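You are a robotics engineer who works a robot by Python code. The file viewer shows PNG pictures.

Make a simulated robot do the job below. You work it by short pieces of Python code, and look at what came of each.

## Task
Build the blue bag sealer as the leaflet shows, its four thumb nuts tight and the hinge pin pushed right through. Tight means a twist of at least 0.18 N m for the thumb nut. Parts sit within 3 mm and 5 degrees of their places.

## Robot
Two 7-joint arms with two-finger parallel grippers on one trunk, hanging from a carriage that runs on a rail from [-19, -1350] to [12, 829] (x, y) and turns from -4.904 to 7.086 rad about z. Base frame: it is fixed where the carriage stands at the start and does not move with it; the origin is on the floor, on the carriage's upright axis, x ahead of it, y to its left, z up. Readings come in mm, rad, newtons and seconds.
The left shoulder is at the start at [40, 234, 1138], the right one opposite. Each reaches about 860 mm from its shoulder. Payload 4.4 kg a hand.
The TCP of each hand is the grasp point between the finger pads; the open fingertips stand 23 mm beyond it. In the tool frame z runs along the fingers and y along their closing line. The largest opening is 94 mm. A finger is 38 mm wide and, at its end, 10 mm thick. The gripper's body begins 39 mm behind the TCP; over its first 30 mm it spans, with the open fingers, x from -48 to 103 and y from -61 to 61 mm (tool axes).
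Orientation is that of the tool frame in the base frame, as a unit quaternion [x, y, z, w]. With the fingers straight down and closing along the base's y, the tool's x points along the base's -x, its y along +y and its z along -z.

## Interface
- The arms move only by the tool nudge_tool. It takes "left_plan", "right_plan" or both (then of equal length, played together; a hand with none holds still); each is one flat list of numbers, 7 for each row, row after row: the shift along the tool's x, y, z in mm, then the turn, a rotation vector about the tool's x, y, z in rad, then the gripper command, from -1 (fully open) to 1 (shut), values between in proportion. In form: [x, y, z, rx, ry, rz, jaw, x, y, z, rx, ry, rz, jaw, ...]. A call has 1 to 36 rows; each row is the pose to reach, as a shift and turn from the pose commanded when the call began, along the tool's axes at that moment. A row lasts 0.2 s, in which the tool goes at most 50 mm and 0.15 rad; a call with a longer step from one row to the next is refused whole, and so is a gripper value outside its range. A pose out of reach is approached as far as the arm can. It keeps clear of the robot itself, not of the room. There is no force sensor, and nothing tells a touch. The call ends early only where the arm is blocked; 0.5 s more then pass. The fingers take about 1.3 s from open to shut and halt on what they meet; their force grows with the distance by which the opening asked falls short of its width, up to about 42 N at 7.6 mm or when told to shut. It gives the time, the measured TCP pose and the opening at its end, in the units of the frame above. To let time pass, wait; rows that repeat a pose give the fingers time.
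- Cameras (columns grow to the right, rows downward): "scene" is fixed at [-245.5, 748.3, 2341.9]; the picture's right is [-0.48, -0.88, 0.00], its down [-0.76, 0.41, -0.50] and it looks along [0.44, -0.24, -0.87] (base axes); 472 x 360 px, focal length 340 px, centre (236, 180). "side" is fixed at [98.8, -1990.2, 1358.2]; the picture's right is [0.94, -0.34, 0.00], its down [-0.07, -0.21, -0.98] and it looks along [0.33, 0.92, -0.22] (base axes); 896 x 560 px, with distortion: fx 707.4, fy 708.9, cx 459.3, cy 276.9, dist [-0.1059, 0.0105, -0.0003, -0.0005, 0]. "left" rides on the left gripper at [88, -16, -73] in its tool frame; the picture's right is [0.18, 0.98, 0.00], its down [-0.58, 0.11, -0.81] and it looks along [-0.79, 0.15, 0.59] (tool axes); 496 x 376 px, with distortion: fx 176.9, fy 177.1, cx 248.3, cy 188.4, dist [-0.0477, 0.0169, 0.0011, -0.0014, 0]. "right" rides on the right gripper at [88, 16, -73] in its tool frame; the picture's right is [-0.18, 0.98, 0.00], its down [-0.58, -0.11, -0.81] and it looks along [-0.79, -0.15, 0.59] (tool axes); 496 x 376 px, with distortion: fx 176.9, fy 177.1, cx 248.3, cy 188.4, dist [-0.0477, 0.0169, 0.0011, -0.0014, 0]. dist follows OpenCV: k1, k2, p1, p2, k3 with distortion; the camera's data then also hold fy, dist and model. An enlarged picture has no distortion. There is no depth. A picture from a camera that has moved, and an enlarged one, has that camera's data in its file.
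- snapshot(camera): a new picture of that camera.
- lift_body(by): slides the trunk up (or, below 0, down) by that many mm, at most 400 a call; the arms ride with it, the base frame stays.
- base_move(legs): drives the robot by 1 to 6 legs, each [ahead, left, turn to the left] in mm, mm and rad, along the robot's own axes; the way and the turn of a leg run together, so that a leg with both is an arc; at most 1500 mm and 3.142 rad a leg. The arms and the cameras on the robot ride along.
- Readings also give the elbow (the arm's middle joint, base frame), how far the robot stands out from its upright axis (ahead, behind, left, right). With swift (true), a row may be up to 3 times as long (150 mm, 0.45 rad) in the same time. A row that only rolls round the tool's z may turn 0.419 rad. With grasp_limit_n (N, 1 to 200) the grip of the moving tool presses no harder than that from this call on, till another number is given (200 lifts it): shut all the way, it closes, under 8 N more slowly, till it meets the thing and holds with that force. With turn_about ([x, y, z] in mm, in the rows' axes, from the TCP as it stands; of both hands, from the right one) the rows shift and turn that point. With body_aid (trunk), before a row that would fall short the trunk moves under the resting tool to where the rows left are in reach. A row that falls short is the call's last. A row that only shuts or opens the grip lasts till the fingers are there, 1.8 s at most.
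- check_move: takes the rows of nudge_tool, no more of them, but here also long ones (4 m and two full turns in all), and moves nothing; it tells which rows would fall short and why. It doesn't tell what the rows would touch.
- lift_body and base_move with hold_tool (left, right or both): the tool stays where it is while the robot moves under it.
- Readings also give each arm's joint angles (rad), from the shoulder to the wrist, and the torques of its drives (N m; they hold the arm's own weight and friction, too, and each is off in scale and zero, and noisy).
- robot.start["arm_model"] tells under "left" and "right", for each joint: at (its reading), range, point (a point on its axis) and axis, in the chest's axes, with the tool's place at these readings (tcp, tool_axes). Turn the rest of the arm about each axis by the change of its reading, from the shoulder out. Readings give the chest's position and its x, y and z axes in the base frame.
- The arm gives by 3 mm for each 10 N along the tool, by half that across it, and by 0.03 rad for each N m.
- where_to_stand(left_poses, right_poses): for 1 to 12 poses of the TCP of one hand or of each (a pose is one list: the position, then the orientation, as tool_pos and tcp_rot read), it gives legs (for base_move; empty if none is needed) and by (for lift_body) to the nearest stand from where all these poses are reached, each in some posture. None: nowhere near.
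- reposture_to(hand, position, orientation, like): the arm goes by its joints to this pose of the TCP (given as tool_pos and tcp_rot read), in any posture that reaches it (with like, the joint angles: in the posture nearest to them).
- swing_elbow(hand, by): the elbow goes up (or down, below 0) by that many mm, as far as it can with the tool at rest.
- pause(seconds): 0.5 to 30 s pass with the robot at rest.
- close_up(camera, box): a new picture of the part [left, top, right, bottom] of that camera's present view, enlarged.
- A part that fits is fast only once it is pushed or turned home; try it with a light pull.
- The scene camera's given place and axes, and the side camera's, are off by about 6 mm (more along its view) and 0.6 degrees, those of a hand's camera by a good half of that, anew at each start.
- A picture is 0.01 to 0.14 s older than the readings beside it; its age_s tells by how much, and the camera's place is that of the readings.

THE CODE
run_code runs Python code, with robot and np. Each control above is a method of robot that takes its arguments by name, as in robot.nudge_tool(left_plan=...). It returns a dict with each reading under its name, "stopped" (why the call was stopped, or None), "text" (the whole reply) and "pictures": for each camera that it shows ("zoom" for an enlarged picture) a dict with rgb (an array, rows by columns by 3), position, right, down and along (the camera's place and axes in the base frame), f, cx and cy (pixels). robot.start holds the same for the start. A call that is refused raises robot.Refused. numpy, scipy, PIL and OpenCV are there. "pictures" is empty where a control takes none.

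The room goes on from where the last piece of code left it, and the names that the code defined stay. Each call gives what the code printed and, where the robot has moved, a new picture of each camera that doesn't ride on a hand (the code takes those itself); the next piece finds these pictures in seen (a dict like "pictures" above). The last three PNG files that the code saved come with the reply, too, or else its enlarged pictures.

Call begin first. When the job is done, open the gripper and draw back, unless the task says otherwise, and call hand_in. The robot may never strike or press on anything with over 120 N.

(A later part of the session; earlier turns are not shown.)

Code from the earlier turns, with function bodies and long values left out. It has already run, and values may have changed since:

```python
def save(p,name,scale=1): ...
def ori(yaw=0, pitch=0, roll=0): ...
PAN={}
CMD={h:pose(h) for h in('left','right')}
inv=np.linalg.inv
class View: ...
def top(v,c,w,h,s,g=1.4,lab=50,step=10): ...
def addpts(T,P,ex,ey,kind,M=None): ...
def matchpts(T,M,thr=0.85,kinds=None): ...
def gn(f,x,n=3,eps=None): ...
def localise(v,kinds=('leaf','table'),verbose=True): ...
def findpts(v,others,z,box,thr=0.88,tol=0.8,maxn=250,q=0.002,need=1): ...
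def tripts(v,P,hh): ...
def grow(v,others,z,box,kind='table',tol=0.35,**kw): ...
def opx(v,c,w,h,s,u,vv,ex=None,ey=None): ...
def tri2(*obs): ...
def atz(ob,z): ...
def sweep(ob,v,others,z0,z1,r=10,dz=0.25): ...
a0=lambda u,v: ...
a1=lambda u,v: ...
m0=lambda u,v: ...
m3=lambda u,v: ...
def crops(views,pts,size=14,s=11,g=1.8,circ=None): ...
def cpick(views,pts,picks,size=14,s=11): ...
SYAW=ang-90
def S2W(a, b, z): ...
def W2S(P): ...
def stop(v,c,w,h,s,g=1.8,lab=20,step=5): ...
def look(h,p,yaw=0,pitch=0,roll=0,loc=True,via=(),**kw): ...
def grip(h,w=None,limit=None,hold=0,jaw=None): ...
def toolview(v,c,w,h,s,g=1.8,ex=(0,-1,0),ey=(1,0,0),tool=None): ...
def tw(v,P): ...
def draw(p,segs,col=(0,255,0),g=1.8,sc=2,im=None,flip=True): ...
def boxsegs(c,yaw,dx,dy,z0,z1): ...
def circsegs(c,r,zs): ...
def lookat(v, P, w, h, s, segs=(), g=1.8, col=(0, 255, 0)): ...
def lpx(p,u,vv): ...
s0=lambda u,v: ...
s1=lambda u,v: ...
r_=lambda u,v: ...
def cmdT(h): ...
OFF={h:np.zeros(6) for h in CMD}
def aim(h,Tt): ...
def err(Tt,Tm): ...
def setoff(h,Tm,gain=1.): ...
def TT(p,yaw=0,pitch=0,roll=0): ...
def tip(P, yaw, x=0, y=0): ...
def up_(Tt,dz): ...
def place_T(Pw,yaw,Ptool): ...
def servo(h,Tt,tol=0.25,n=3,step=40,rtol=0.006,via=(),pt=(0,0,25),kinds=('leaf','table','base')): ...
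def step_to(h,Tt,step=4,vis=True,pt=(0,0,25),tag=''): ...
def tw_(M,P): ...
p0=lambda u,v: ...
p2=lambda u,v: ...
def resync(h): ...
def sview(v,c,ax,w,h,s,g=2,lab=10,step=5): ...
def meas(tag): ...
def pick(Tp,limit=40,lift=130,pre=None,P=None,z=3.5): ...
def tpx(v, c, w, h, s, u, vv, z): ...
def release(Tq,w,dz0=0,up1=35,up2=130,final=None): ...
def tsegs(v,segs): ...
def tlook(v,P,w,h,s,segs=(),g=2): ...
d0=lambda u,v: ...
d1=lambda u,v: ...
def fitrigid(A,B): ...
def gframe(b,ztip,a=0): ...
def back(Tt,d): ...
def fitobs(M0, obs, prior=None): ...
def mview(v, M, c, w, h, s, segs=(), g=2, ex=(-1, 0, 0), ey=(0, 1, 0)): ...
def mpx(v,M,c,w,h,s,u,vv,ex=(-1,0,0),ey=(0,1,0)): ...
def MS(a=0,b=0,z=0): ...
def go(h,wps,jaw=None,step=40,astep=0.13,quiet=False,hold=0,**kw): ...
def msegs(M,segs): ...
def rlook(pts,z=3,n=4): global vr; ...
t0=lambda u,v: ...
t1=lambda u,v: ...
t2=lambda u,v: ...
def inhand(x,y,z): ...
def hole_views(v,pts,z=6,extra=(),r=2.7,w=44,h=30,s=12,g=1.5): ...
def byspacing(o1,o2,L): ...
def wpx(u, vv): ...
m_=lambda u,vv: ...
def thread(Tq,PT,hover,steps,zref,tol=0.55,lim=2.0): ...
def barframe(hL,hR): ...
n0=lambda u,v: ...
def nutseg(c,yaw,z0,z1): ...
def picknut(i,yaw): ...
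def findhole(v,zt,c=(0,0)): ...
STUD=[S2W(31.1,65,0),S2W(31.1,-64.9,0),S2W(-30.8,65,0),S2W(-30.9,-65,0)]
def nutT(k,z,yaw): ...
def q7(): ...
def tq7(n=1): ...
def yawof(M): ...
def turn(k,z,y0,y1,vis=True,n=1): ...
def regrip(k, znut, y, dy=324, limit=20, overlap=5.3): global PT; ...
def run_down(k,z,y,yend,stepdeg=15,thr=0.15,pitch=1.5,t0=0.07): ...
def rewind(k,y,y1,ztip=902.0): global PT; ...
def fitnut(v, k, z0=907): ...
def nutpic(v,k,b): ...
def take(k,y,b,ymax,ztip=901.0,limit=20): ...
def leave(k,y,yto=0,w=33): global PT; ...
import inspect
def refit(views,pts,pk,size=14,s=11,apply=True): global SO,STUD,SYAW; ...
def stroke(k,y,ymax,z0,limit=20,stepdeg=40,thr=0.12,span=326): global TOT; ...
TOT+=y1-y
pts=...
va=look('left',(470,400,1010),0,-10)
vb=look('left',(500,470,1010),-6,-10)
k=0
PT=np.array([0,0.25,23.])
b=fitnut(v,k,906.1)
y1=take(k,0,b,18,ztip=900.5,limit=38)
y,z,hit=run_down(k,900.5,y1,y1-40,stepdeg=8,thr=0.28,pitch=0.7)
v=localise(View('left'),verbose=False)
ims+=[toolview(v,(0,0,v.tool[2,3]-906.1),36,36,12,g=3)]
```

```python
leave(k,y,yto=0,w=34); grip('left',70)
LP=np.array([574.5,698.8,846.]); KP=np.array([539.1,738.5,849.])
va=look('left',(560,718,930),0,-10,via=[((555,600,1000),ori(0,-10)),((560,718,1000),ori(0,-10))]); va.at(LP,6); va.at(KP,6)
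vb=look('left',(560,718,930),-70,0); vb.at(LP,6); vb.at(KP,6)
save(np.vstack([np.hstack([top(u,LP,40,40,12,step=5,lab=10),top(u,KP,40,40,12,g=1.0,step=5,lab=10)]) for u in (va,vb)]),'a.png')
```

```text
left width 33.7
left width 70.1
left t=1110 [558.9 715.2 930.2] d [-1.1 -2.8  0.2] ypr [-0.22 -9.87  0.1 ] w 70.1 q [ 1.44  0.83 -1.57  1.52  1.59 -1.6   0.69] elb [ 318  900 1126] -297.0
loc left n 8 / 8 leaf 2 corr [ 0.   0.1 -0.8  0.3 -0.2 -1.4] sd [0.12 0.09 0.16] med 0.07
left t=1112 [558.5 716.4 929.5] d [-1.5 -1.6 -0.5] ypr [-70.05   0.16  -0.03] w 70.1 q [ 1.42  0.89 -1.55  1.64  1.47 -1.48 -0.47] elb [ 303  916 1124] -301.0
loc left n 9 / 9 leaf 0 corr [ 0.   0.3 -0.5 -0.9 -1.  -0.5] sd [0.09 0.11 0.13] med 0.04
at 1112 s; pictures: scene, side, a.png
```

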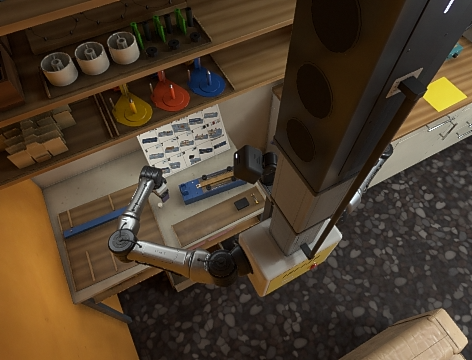

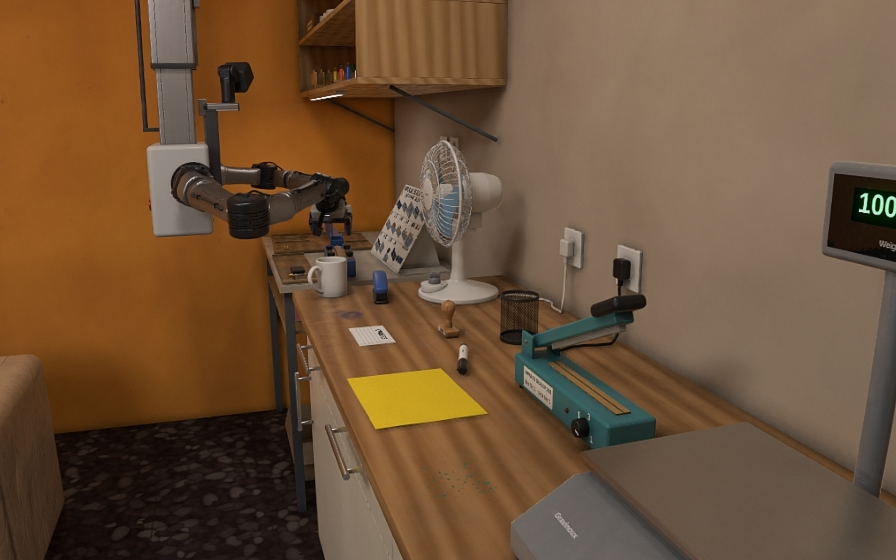

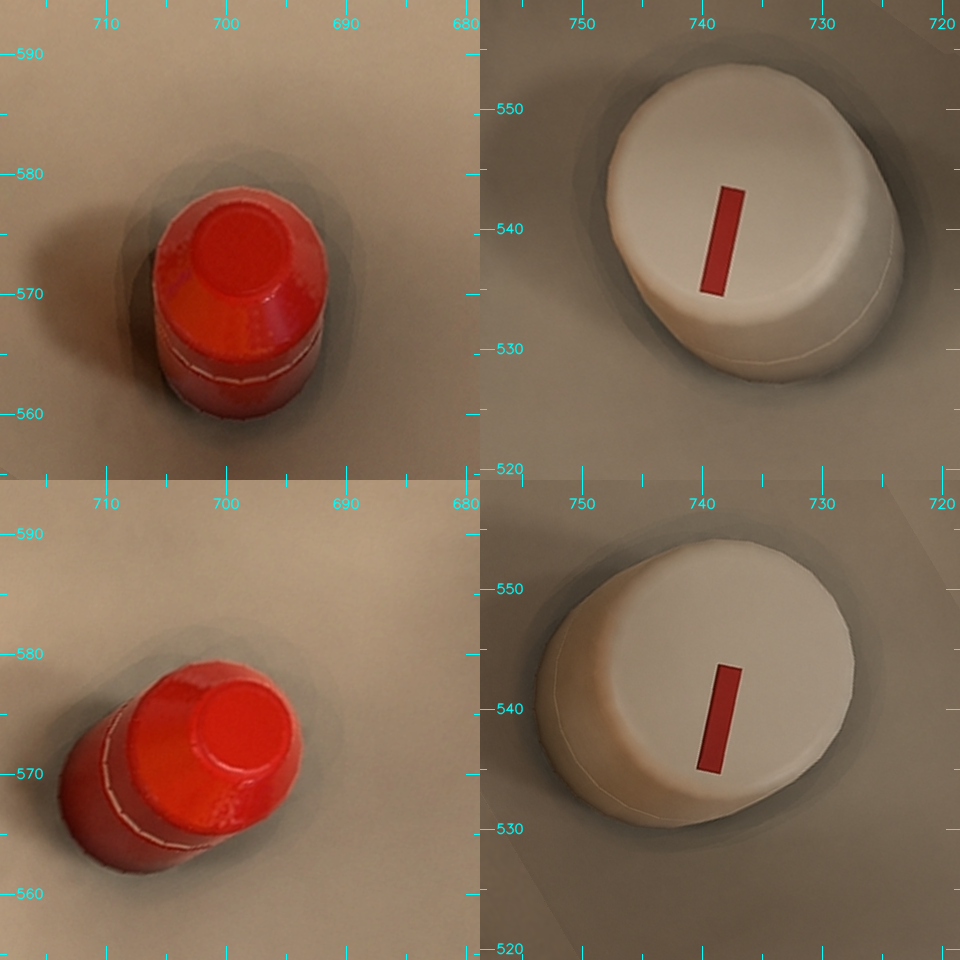

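```python
import os,glob
print([f for f in glob.glob('*.png') if 'zoom' not in f])
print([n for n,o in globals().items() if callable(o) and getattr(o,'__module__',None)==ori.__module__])
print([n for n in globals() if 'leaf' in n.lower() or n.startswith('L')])
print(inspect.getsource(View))
```

```text
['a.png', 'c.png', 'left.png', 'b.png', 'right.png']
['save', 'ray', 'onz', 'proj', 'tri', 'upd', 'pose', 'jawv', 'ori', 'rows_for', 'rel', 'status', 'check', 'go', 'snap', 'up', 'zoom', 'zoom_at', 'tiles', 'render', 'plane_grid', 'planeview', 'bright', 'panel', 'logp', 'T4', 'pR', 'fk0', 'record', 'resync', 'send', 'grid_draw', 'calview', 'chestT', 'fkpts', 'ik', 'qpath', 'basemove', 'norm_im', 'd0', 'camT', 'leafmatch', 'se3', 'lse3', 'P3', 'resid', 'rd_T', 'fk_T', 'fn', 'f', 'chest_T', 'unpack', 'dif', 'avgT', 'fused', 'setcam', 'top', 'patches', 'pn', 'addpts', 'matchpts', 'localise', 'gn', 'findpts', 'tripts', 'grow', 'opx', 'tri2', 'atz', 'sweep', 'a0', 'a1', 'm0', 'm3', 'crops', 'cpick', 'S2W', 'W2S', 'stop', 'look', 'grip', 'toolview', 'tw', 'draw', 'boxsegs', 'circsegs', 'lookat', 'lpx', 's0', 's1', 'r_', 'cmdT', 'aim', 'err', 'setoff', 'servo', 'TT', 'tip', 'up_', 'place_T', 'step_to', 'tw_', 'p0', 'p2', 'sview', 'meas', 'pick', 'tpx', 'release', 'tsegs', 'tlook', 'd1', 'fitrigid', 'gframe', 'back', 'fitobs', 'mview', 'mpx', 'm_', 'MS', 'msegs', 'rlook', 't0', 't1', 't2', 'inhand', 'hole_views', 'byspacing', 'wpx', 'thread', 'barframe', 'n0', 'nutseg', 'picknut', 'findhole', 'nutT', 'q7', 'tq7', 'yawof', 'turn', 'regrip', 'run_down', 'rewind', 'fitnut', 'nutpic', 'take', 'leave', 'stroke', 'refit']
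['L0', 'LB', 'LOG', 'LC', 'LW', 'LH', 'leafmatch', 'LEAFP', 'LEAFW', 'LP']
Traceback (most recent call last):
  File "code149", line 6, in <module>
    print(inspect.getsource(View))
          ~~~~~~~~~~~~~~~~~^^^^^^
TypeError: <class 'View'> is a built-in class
at 1112 s; pictures: none, as the robot has not moved
```

```python
print({k:(v.shape) for k,v in PAN.items()})
save(PAN[10],'a.png'); save(PAN[11],'b.png'); save(PAN[12],'c.png')
```

```text
{2: (920, 860, 3), 3: (920, 860, 3), 4: (920, 860, 3), 5: (920, 860, 3), 9: (920, 860, 3), 10: (920, 860, 3), 14: (920, 860, 3), 15: (920, 860, 3), 6: (920, 860, 3), 7: (920, 860, 3), 8: (920, 860, 3), 11: (920, 860, 3), 12: (920, 860, 3), 13: (920, 860, 3)}
at 1112 s; pictures: a.png, b.png, c.png
```

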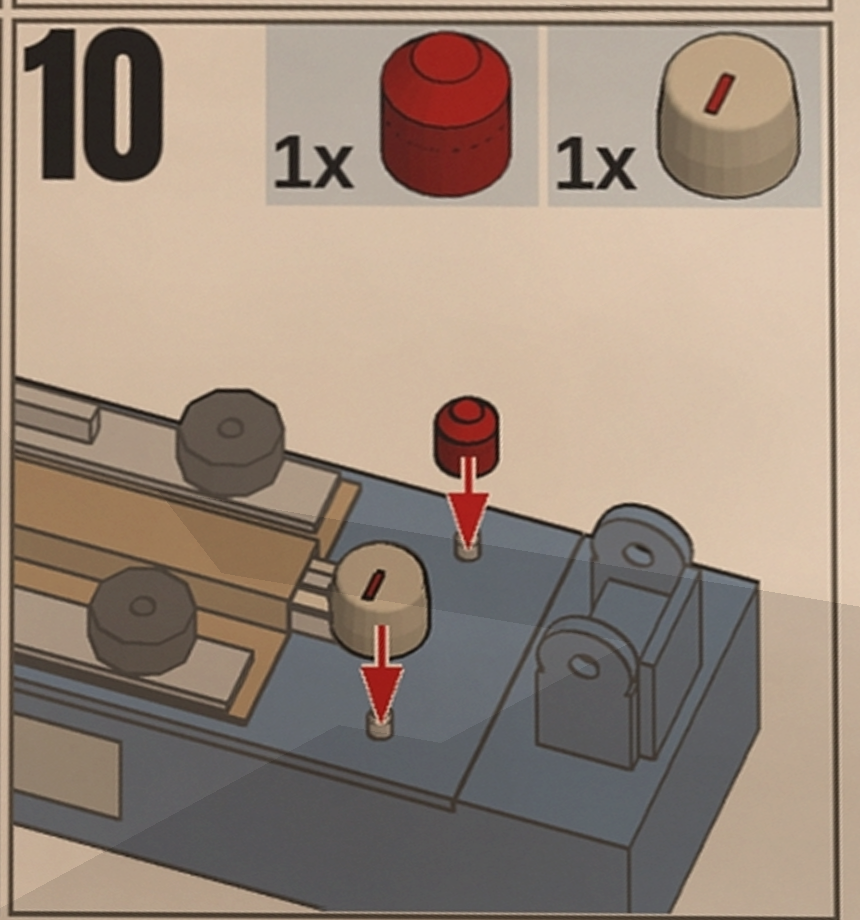

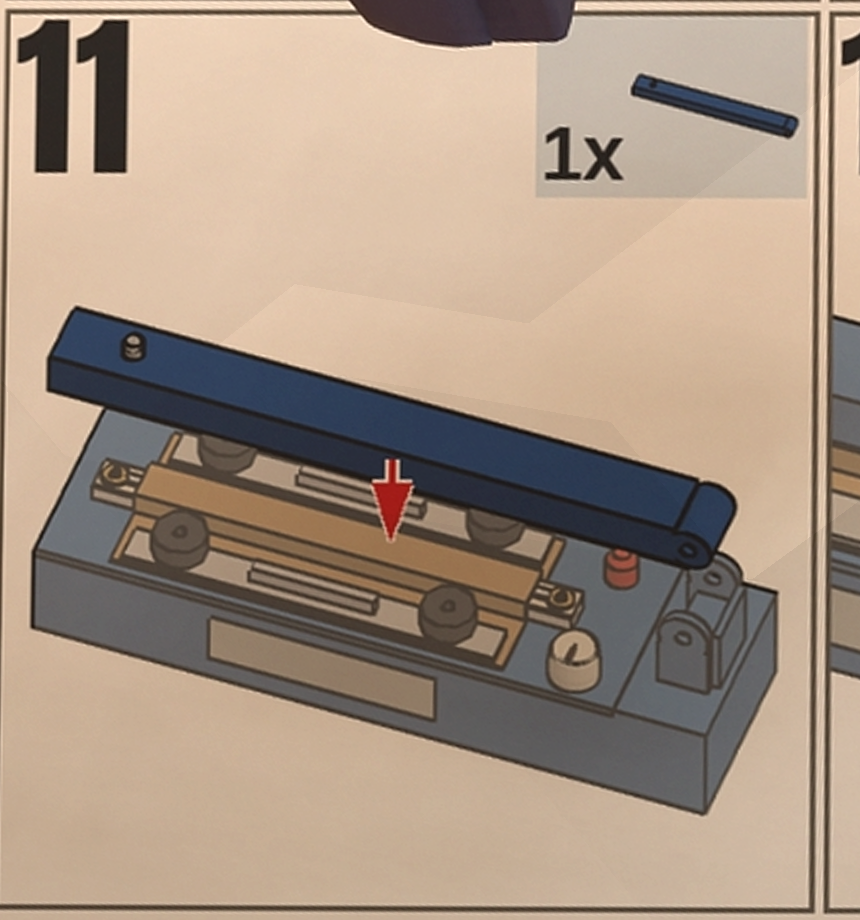

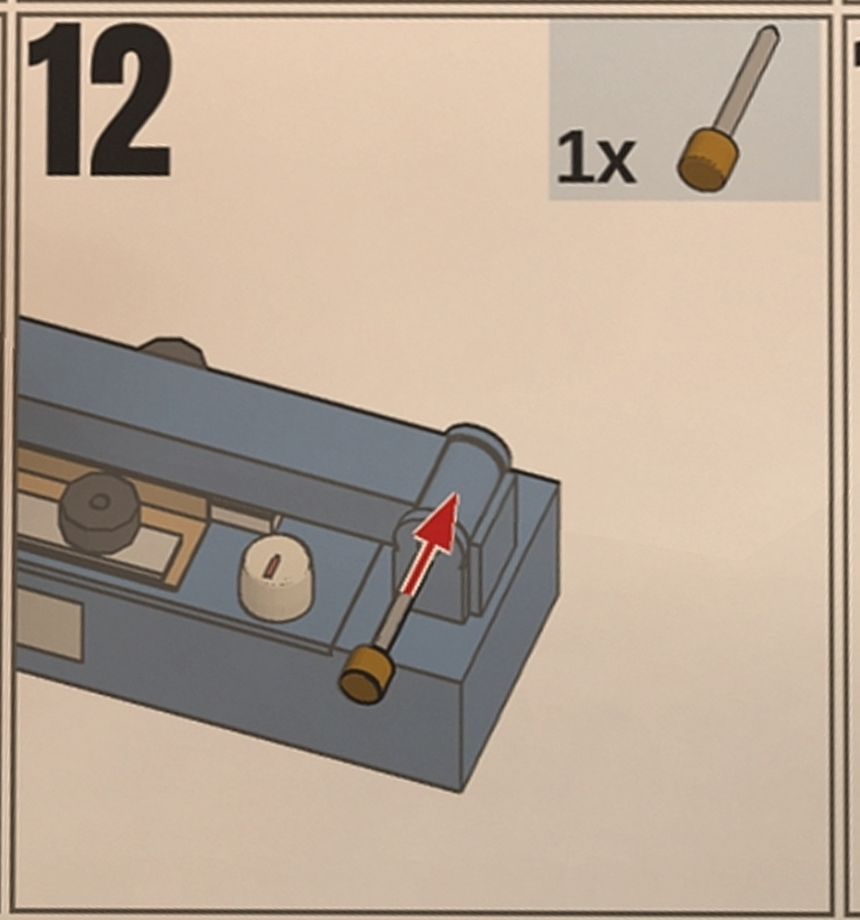

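```python
LP=np.array([573.85,698.55,846.]); grip('left',25)
Tp=tip((LP[0],LP[1],833.0),-45,x=-3)
v=servo('left',up_(Tp,18),via=[aim('left',up_(Tp,70))],step=20,tol=0.6,n=3)
v.at(LP,5); im0=toolview(v,(0,0,v.tool[2,3]-846),36,36,12,g=1.8)
v0,v1=pick(Tp,limit=35,lift=130,z=5); zt=v0.tool[2,3]-846; print(zt)
save(np.hstack([im0,toolview(v0,(0,0,zt),36,36,12,g=2),toolview(v1,(0,0,zt),36,36,12,g=2)]),'a.png')
```

```text
left width 25.4
servo left n 0 err [1.68 1.02 1.11] [ 0.6  0.  -2.6] w 25.4
servo left n 0 err [-0.02 -0.21 -0.84] [ 1.4  0.3 -2.9] w 25.4
servo left n 0 err [ 0.   -0.05 -0.92] [ 1.7  1.  -2.1] w 25.4
left width 13.9
at grasp [572.22 701.56 855.43] n 0 tilt [-1.4 -0.6 -7.3]
left t=1121 [573.1 701.8 984.5] d [-1.    0.18 -0.58] ypr [-45.28   0.15  -0.06] w 13.9 q [ 1.49  0.85 -1.51  1.61  1.52 -1.57 -0.04] elb [ 319  903 1147] -301.0
9.426643331338482
at 1121 s; pictures: scene, side, a.png
```

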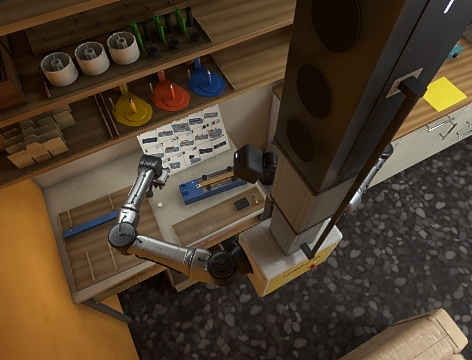

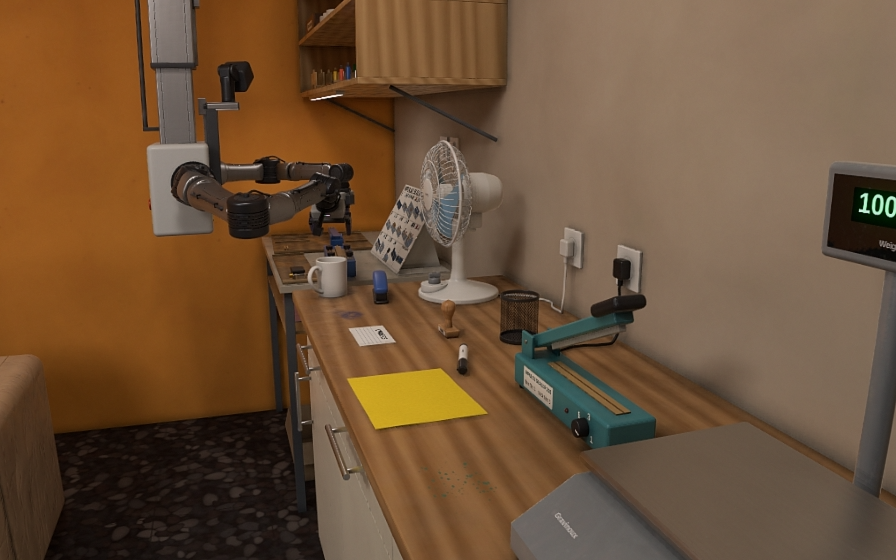

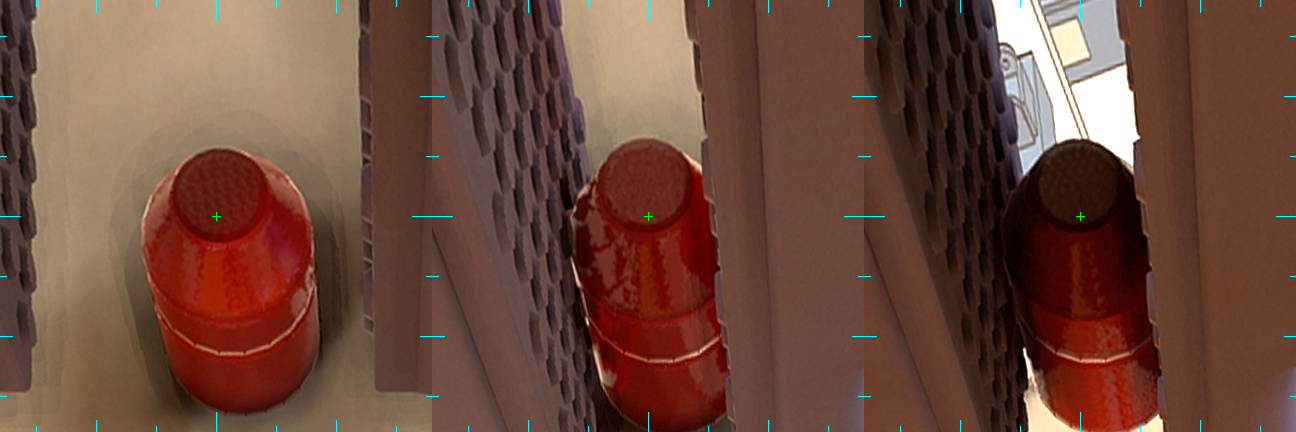

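```python
PT=np.array([-2.95,0.15,25.75]); PEG=S2W(-30.72,126.04,0)
def lampT(z): return place_T(PEG+[0,0,z],SYAW,PT)
v=servo('left',lampT(912),via=[aim('left',lampT(960))],step=20,tol=0.6,n=3,pt=PT)
v.at(tw(v,(0,0,30)),5); 
save(np.hstack([toolview(v,(0,0,9.75),40,40,12,g=2),toolview(v,(0,0,v.tool[2,3]-893.1),60,40,12,g=1.8)]),'a.png')
print(tw_(inv(v.tool),PEG+[0,0,893.1]))
```

```text
servo left n 10 err [-0.9   0.29  1.1 ] [-2.7  3.4  2.7] w 13.9
servo left n 11 err [-0.14 -0.23 -0.09] [-2.8  4.2  2.5] w 13.9
[-2.76 -0.16 44.74]
at 1124 s; pictures: scene, side, a.png
```

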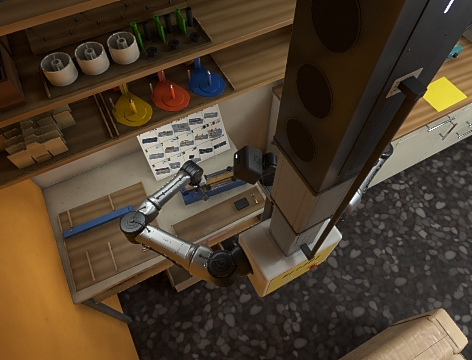

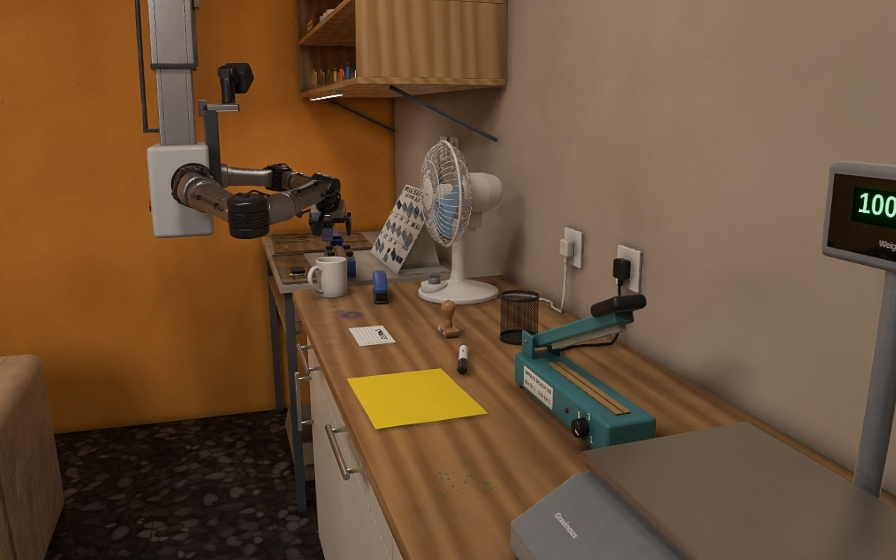

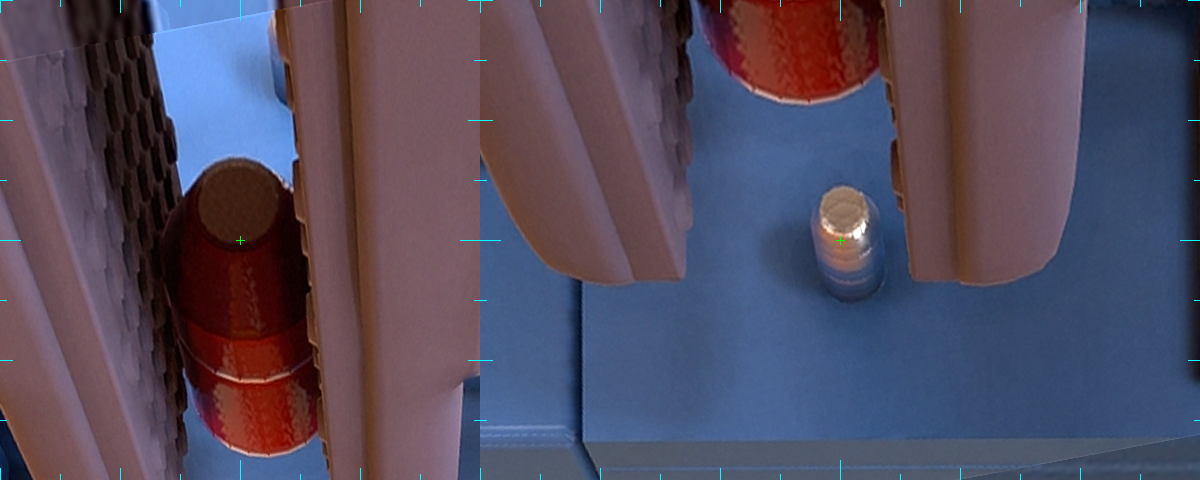

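```python
PT=np.array([-3.0,0.15,25.75])
v=servo('left',lampT(896),step=5,tol=0.55,n=3,pt=PT)
for z in (893,891,889,887,885.5):
    v=step_to('left',lampT(z),step=2,pt=PT)
    if tw(v,PT)[2]-z>1.8: print('resisted'); break
v.at(tw(v,(0,0,25)),5)
save(toolview(v,(0,0,20),50,50,12,g=2),'a.png')
```

```text
servo left n 9 err [-0.82  0.11 -0.99] [ 5.2 -0.9  2.4] w 13.9
servo left n 8 err [ 0.4  -0.14  0.4 ] [3.9 0.4 2.6] w 13.9
 z aim 893.0 off [-0.52  0.21 -0.72] [-4.   0.5 -2.4] n 8 w 13.9 tq [18.8  0.4  7.8  0.7  0.  -0.   0.1]
 z aim 891.0 off [-0.16  0.14 -0.4 ] [-5.3 -0.1 -2.3] n 8 w 13.9 tq [18.3  0.1  7.6  0.6  0.1 -0.1  0.1]
 z aim 889.0 off [-0.07  0.13 -0.42] [-3.2  0.4 -2.5] n 8 w 13.9 tq [18.6  0.1  7.6  0.5  0.  -0.   0.1]
 z aim 887.0 off [-0.11  0.07 -0.44] [-3.6  0.  -2.7] n 8 w 13.9 tq [18.8  0.1  7.7  0.7  0.   0.   0.1]
 z aim 885.5 off [-0.17  0.12  0.18] [-4.5 -0.4 -3. ] n 8 w 13.9 tq [18.7  0.   7.9  0.4 -0.  -0.   0.1]
at 1128 s; pictures: scene, side, a.png
```

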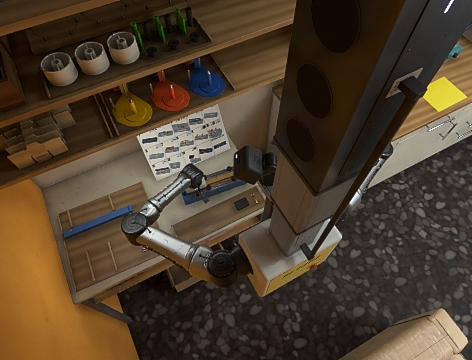

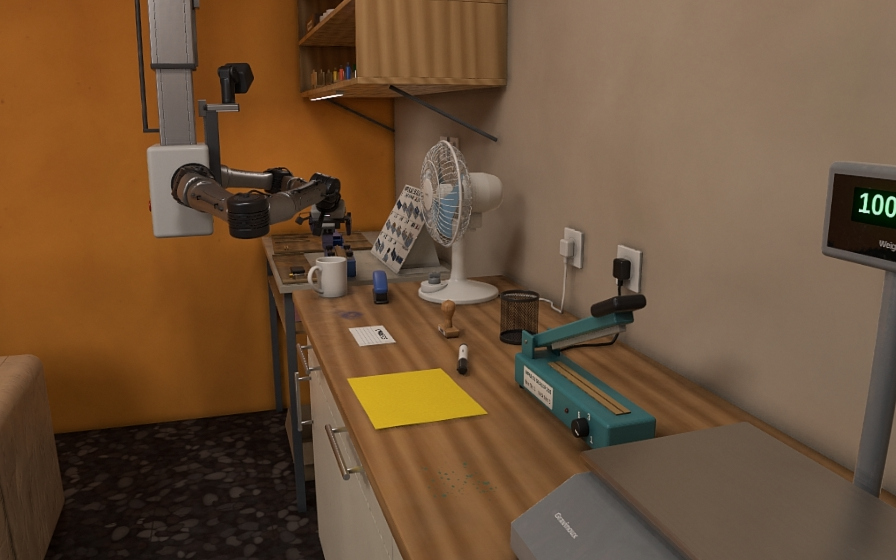

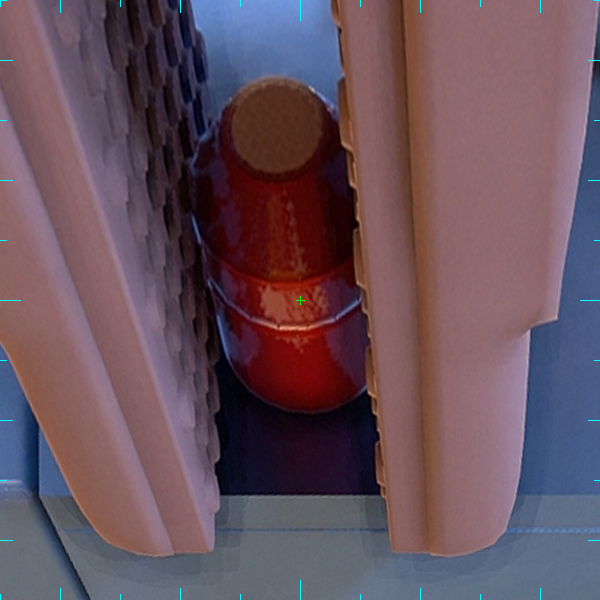

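```python
for z in (884,882.5,881,880):
    v=step_to('left',lampT(z),step=2,pt=PT)
print('pull')
for z in (885.5,887,888):
    v=step_to('left',lampT(z),step=2,pt=PT)
v.at(tw(v,(0,0,25)),5)
save(toolview(v,(0,0,20),50,50,12,g=2),'a.png')
```

```text
z aim 884.0 off [ 0.36 -0.19  1.68] [-5.4 -0.1 -3. ] n 8 w 13.9 tq [17.9  0.6  7.   0.5  0.1 -0.2  0.1]
 z aim 882.5 off [ 0.42 -0.16  2.98] [-5.9 -2.  -3. ] n 8 w 13.9 tq [15.9  1.3  5.7  0.2 -0.  -0.2  0.1]
 z aim 881.0 off [ 0.43 -0.16  4.43] [-6.  -2.2 -3.2] n 8 w 13.9 tq [13.6  0.9  4.4 -0.6 -0.3 -0.   0.1]
 z aim 880.0 off [ 0.55 -0.28  4.96] [-0.4 -1.9 -3.3] n 8 w 13.9 tq [14.   0.8  3.7 -0.9 -0.4  0.1  0.1]
pull
 z aim 885.5 off [ 0.44 -0.16  0.01] [ 3.  -0.6 -3.5] n 8 w 13.9 tq [18.2  0.9  7.5  1.1  0.3 -0.4  0. ]
 z aim 887.0 off [ 0.43 -0.12 -1.48] [ 2.9 -0.6 -3.2] n 8 w 13.9 tq [19.4  1.   8.   1.4  0.4 -0.5  0.1]
 z aim 888.0 off [ 0.44 -0.14 -2.45] [ 3.  -0.6 -3. ] n 8 w 13.9 tq [20.3  0.9  8.6  1.7  0.5 -0.6  0.1]
at 1132 s; pictures: scene, side, a.png
```

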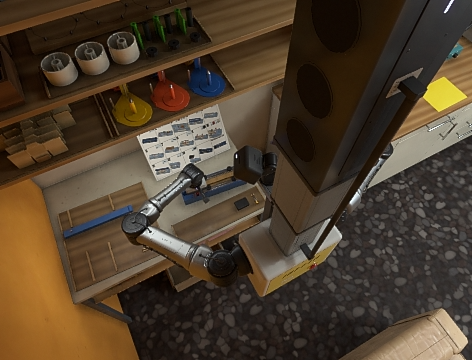

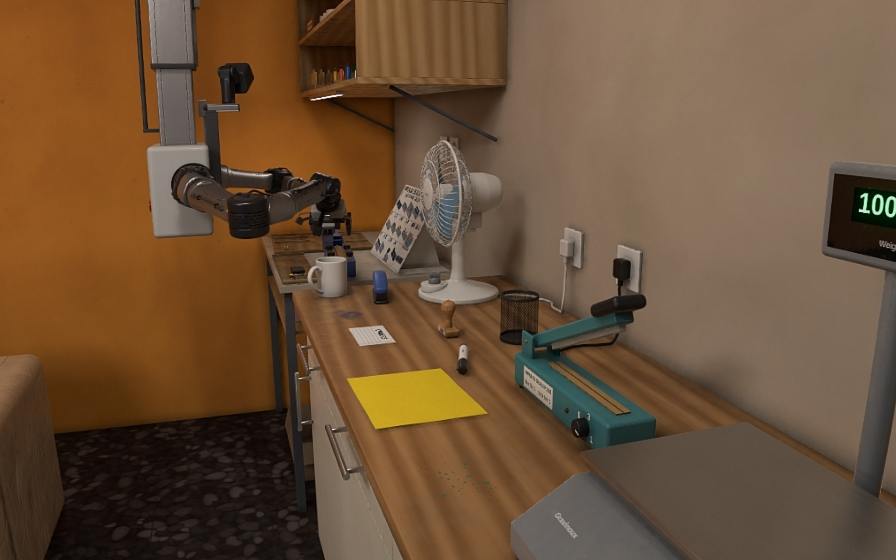

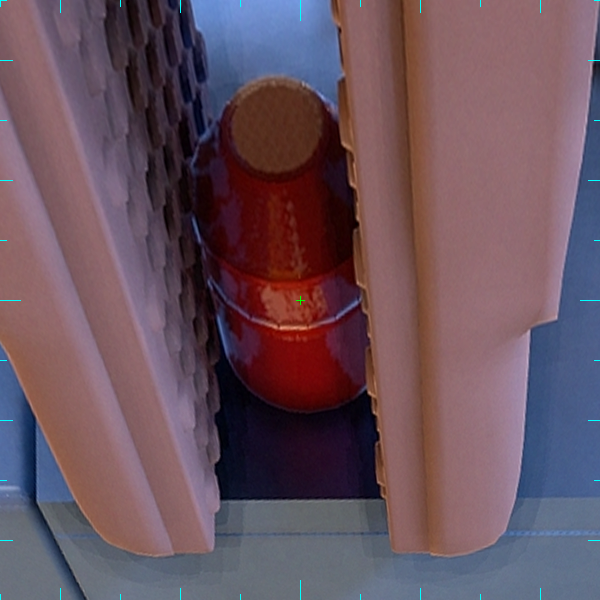

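```python
release(lampT(885.5),25,up1=35,up2=90,final=36)
def spin(h,p0,p1,y0,y1,pitch=0):
    m=max(1,int(np.ceil(abs(y1-y0)/7.4)),int(np.linalg.norm(np.array(p1)-p0)/35)+1)
    go(h,[(np.array(p0)+(np.array(p1)-np.array(p0))*t,ori(y0+(y1-y0)*t,pitch)) for t in np.linspace(0,1,m+1)[1:]],astep=0.145)
KP=np.array([543.3,737.5,848.5]); KY=-191.7
spin('left',CMD['left'][0].copy(),(541,737,1000),SYAW,KY)
Tp=tip((KP[0],KP[1],833.0),KY,x=2)
v=servo('left',up_(Tp,22),step=25,tol=0.6,n=3)
v.at(KP,5); save(toolview(v,(0,0,v.tool[2,3]-848.5),44,44,14,g=1.2),'a.png'); print(v.tool[:3,3],yawof(v.tool))
```

```text
left width 24.8
left width 35.7
left t=1142 [539.1 736.4 999.8] d [-1.9 -0.6 -0.2] ypr [168.52   0.21   0.25] w 35.7 q [ 1.47  0.97 -1.44  1.73  1.53 -1.63 -2.59] elb [ 281  932 1144] -301.0
servo left n 0 err [ 0.58 -0.93 -0.58] [-5.8 -2.4  1.4] w 35.7
servo left n 0 err [1.41 0.53 0.66] [-5.5 -1.5  1.1] w 35.7
servo left n 0 err [0.05 0.32 1.44] [7.8 1.  1.9] w 35.7
[541.27 737.78 876.56] -191.80807479371248
at 1145 s; pictures: scene, side, a.png
```

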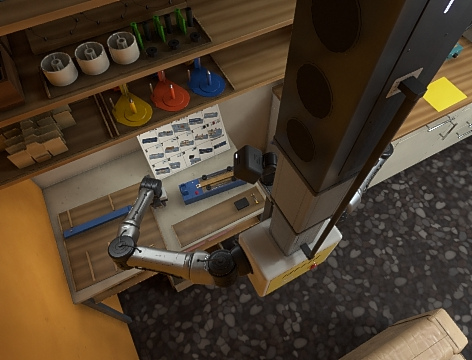

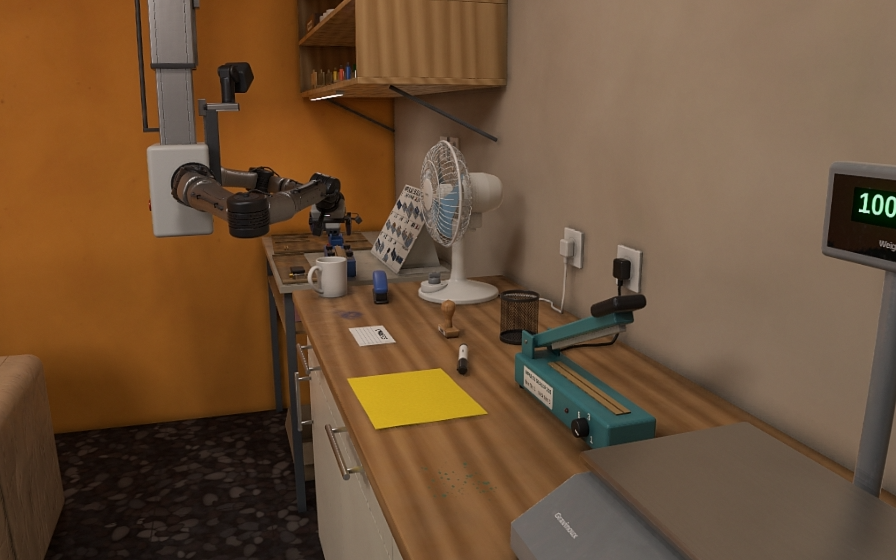

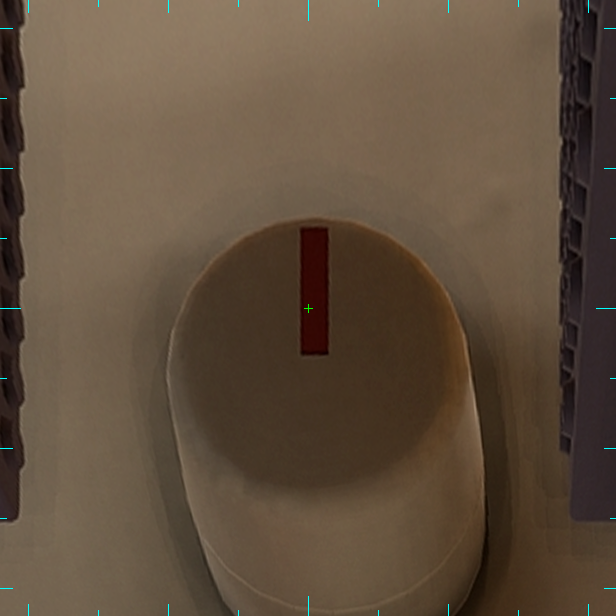

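```python
Tp=tip((KP[0]+0.8,KP[1]+0.3,832.2),KY,x=2)
OFF['left'][2]-=0.7
v0,v1=pick(Tp,limit=35,lift=140,z=5); zt=v0.tool[2,3]-848.5; print(zt)
save(np.hstack([toolview(v0,(0,0,zt),44,44,14,g=1.6),toolview(v1,(0,0,zt),44,44,14,g=1.6)]),'a.png')
```

```text
left width 22.7
at grasp [542.62 738.33 854.62] n 0 tilt [-0.1  1.3 -2. ]
left t=1149 [542.3 738.8 994. ] d [-1.97 -0.34 -0.38] ypr [168.18  -0.     0.  ] w 22.7 q [ 1.51  0.97 -1.51  1.72  1.54 -1.59 -2.61] elb [ 281  934 1153] -301.0
6.122677496618735
at 1149 s; pictures: scene, side, a.png
```

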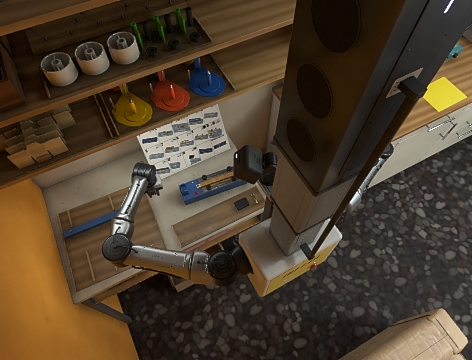

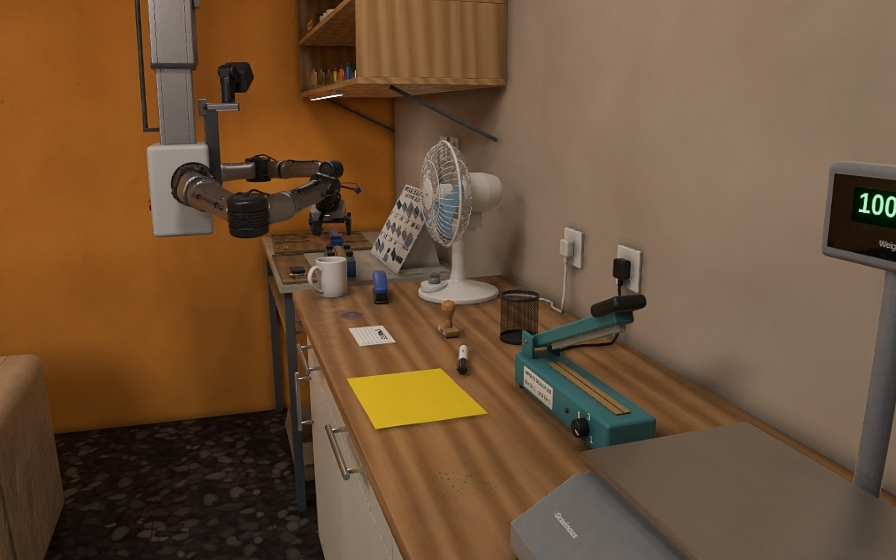

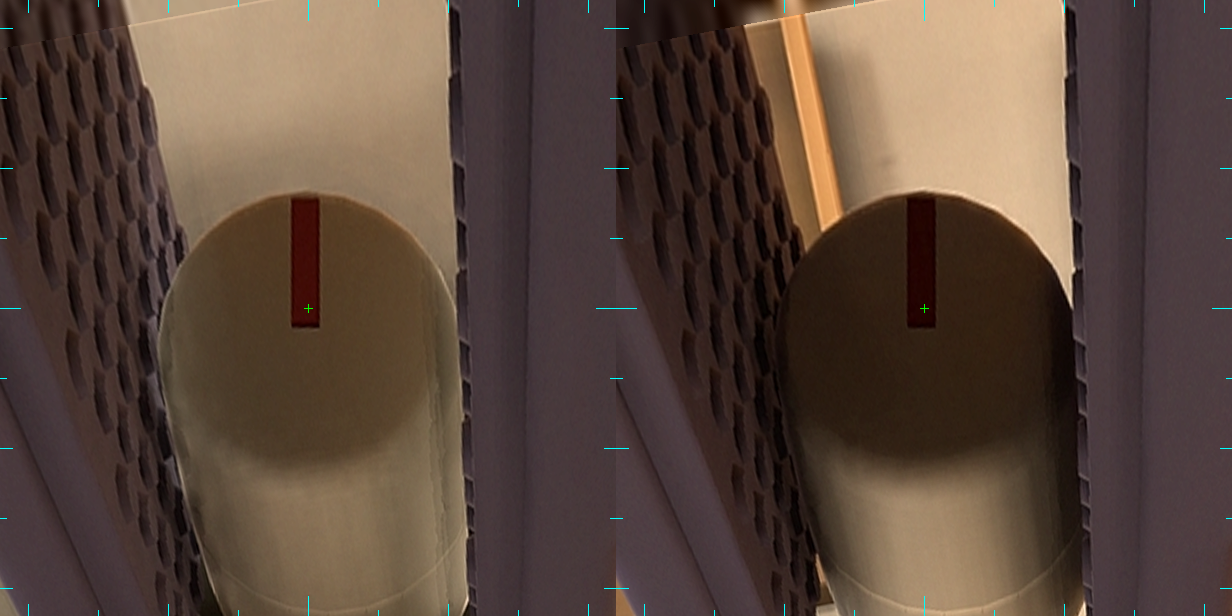

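```python
PT=np.array([1.15,0.18,24.6]); PEG=S2W(31.24,126.07,0)
spin('left',CMD['left'][0].copy(),aim('left',lampT(970))[0],KY,SYAW)
v=servo('left',lampT(914),step=20,tol=0.6,n=3,pt=PT)
v.at(tw(v,(0,0,30)),4); 
save(np.hstack([toolview(v,(0,0,zt),40,40,12,g=1.6),toolview(v,(0,0,v.tool[2,3]-893.1),60,40,12,g=1.8)]),'a.png')
print(tw_(inv(v.tool),PEG+[0,0,893.1]))
```

```text
left t=1155 [557.6 554.7 993.3] d [-0.36  0.53 -0.48] ypr [-6.42 -0.24  0.1 ] w 22.7 q [ 1.42  0.57 -1.37  1.66  1.45 -1.7   0.95] elb [ 373  820 1118] -301.0
servo left n 8 err [-0.38  0.    0.9 ] [-1.5 -1.3  0.6] w 22.7
servo left n 8 err [ 0.19 -0.67 -0.33] [-2.  -0.7  1. ] w 22.7
servo left n 8 err [-0.93 -0.52 -0.35] [-1.6 -1.6  0.5] w 22.7
[ 1.97 -0.47 45.85]
at 1157 s; pictures: scene, side, a.png
```

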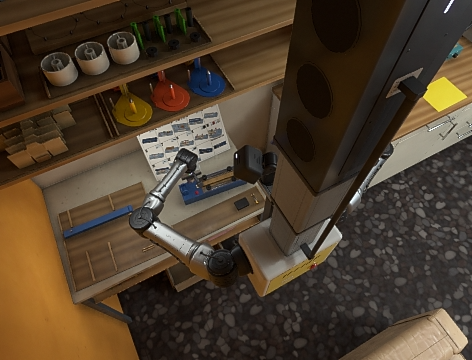

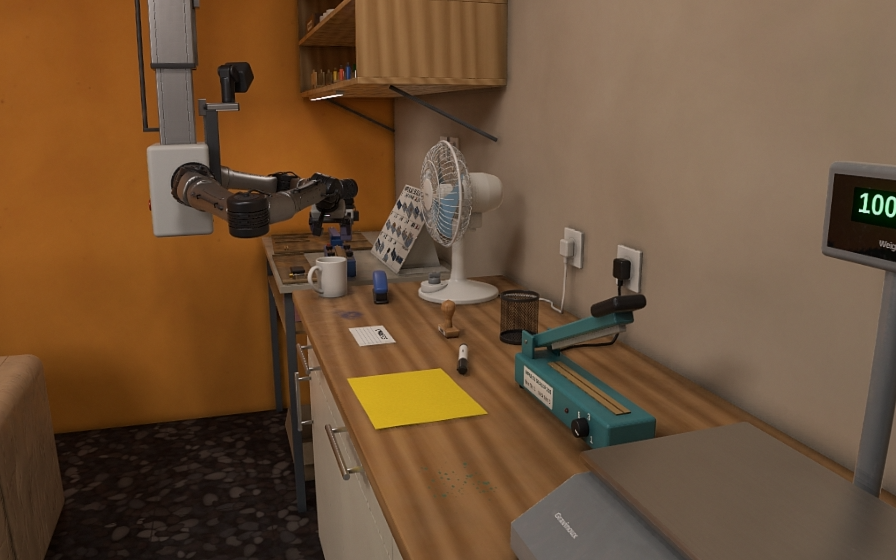

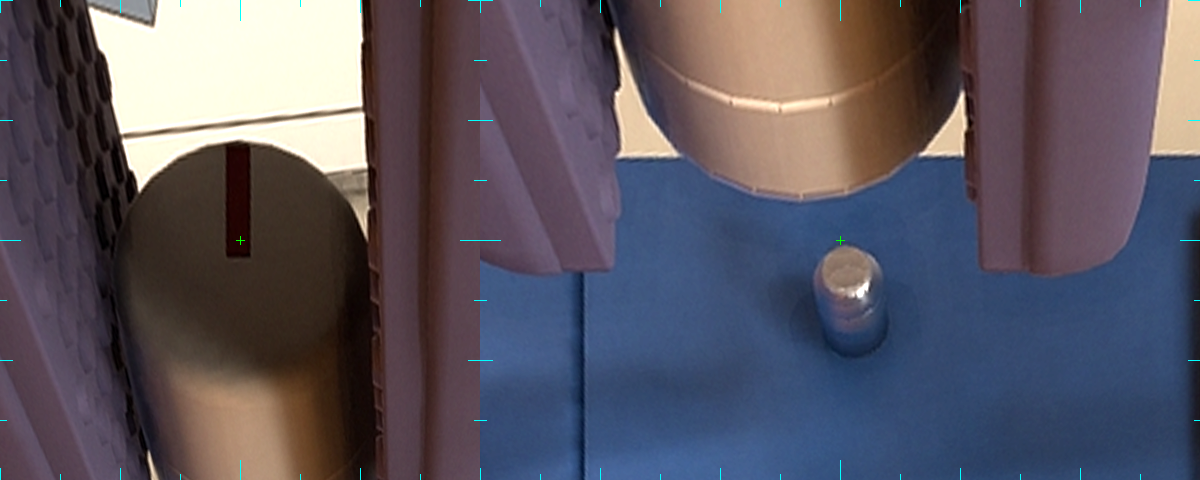

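```python
PEG=PEG+[-0.25,-0.05,0]
v=servo('left',lampT(896),step=5,tol=0.55,n=3,pt=PT)
for z in (893,891,889,887,885.5):
    v=step_to('left',lampT(z),step=2,pt=PT)
    if tw(v,PT)[2]-z>1.8: print('resisted'); break
v.at(tw(v,(0,0,20)),4)
save(toolview(v,(0,0,20),60,60,10,g=1.7),'a.png')
```

```text
servo left n 7 err [ 0.15  1.72 -0.09] [-2.2 -2.   0.7] w 22.7
servo left n 7 err [ 0.1  -0.61 -0.18] [-2.1 -0.6 -0. ] w 22.7
servo left n 7 err [ 0.17 -0.51 -0.21] [-2.3 -1.7  0.1] w 22.7
 z aim 893.0 off [-0.13 -0.02 -0.19] [ 1.8  1.8 -0.4] n 5 w 22.7 tq [20.7  0.2  7.8  0.9  0.  -0.   0.1]
 z aim 891.0 off [-0.08 -0.01  0.24] [ 1.8  2.1 -0.6] n 5 w 22.7 tq [20.5  0.2  7.9  0.9  0.  -0.   0.1]
 z aim 889.0 off [ 0.03 -0.1  -0.14] [ 1.3  2.2 -0.8] n 6 w 22.7 tq [20.7  0.2  7.8  1.1 -0.   0.   0.1]
 z aim 887.0 off [ 0.04 -0.15 -0.27] [ 1.7  2.4 -0.9] n 6 w 22.7 tq [20.7  0.3  7.9  1.1 -0.   0.   0.1]
 z aim 885.5 off [0.21 0.41 0.25] [ 1.7  1.4 -0.4] n 7 w 22.7 tq [20.   0.1  7.5  1.  -0.1 -0.   0.1]
at 1162 s; pictures: scene, side, a.png
```

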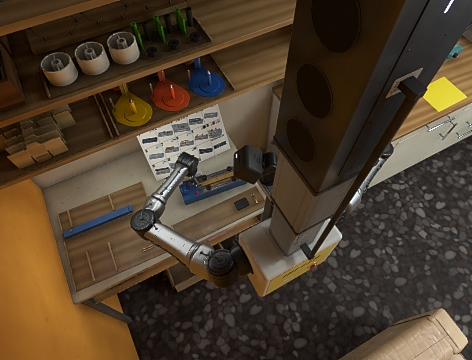

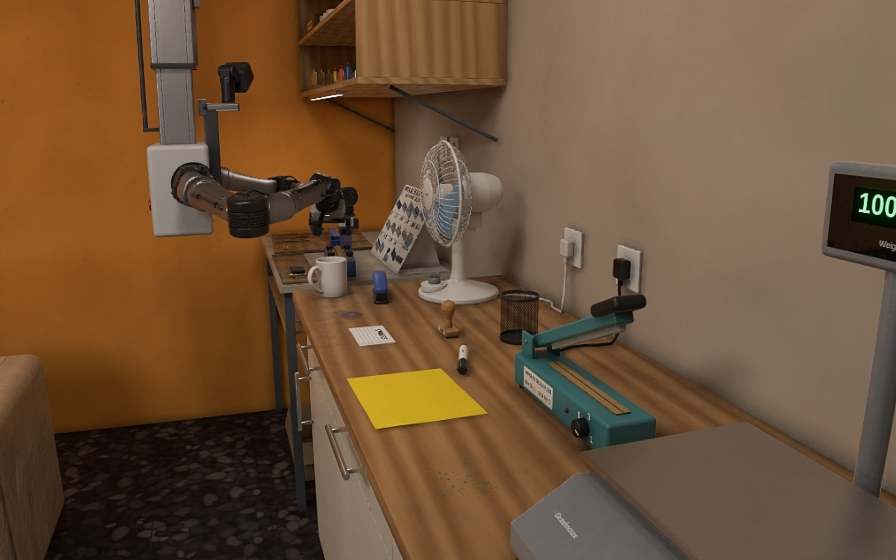

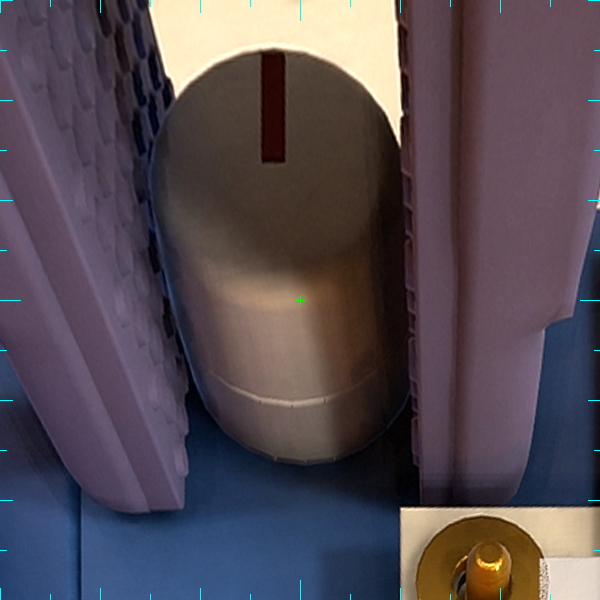

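```python
for z in (884,882.5,881,880):
    v=step_to('left',lampT(z),step=2,pt=PT)
print('pull')
for z in (885.5,887,888):
    v=step_to('left',lampT(z),step=2,pt=PT)
v.at(tw(v,(0,0,20)),4)
save(toolview(v,(0,0,20),60,60,10,g=1.7),'a.png')
```

```text
z aim 884.0 off [ 0.13 -0.05  1.81] [ 0.8  1.3 -1.3] n 7 w 22.7 tq [18.7  1.6  6.6  0.2 -0.3  0.1  0.1]
 z aim 882.5 off [ 0.07 -0.1   3.33] [ 0.2  1.2 -1.2] n 7 w 22.7 tq [17.3  1.8  5.5 -0.6 -0.6  0.2  0.1]
 z aim 881.0 off [ 0.14 -0.06  4.8 ] [-0.   1.4 -1.5] n 7 w 22.7 tq [16.3  1.6  4.9 -1.2 -0.7  0.2  0.1]
 z aim 880.0 off [ 0.19 -0.07  5.75] [-0.1  1.4 -1.7] n 7 w 22.7 tq [15.6  1.8  4.2 -1.5 -0.8  0.3  0.1]
pull
 z aim 885.5 off [ 0.08 -0.06  0.36] [ 1.3  1.5 -0.8] n 7 w 22.7 tq [19.5  0.6  7.2  0.5 -0.1  0.   0.1]
 z aim 887.0 off [ 0.1  -0.04 -1.17] [ 1.6  1.5 -1. ] n 7 w 22.7 tq [22.2  1.   8.6  1.7  0.2 -0.3  0.1]
 z aim 888.0 off [ 0.04 -0.07 -2.14] [ 1.8  1.1 -0.8] n 7 w 22.7 tq [21.9  0.1  8.7  1.5  0.2 -0.2  0.1]
at 1166 s; pictures: scene, side, a.png
```

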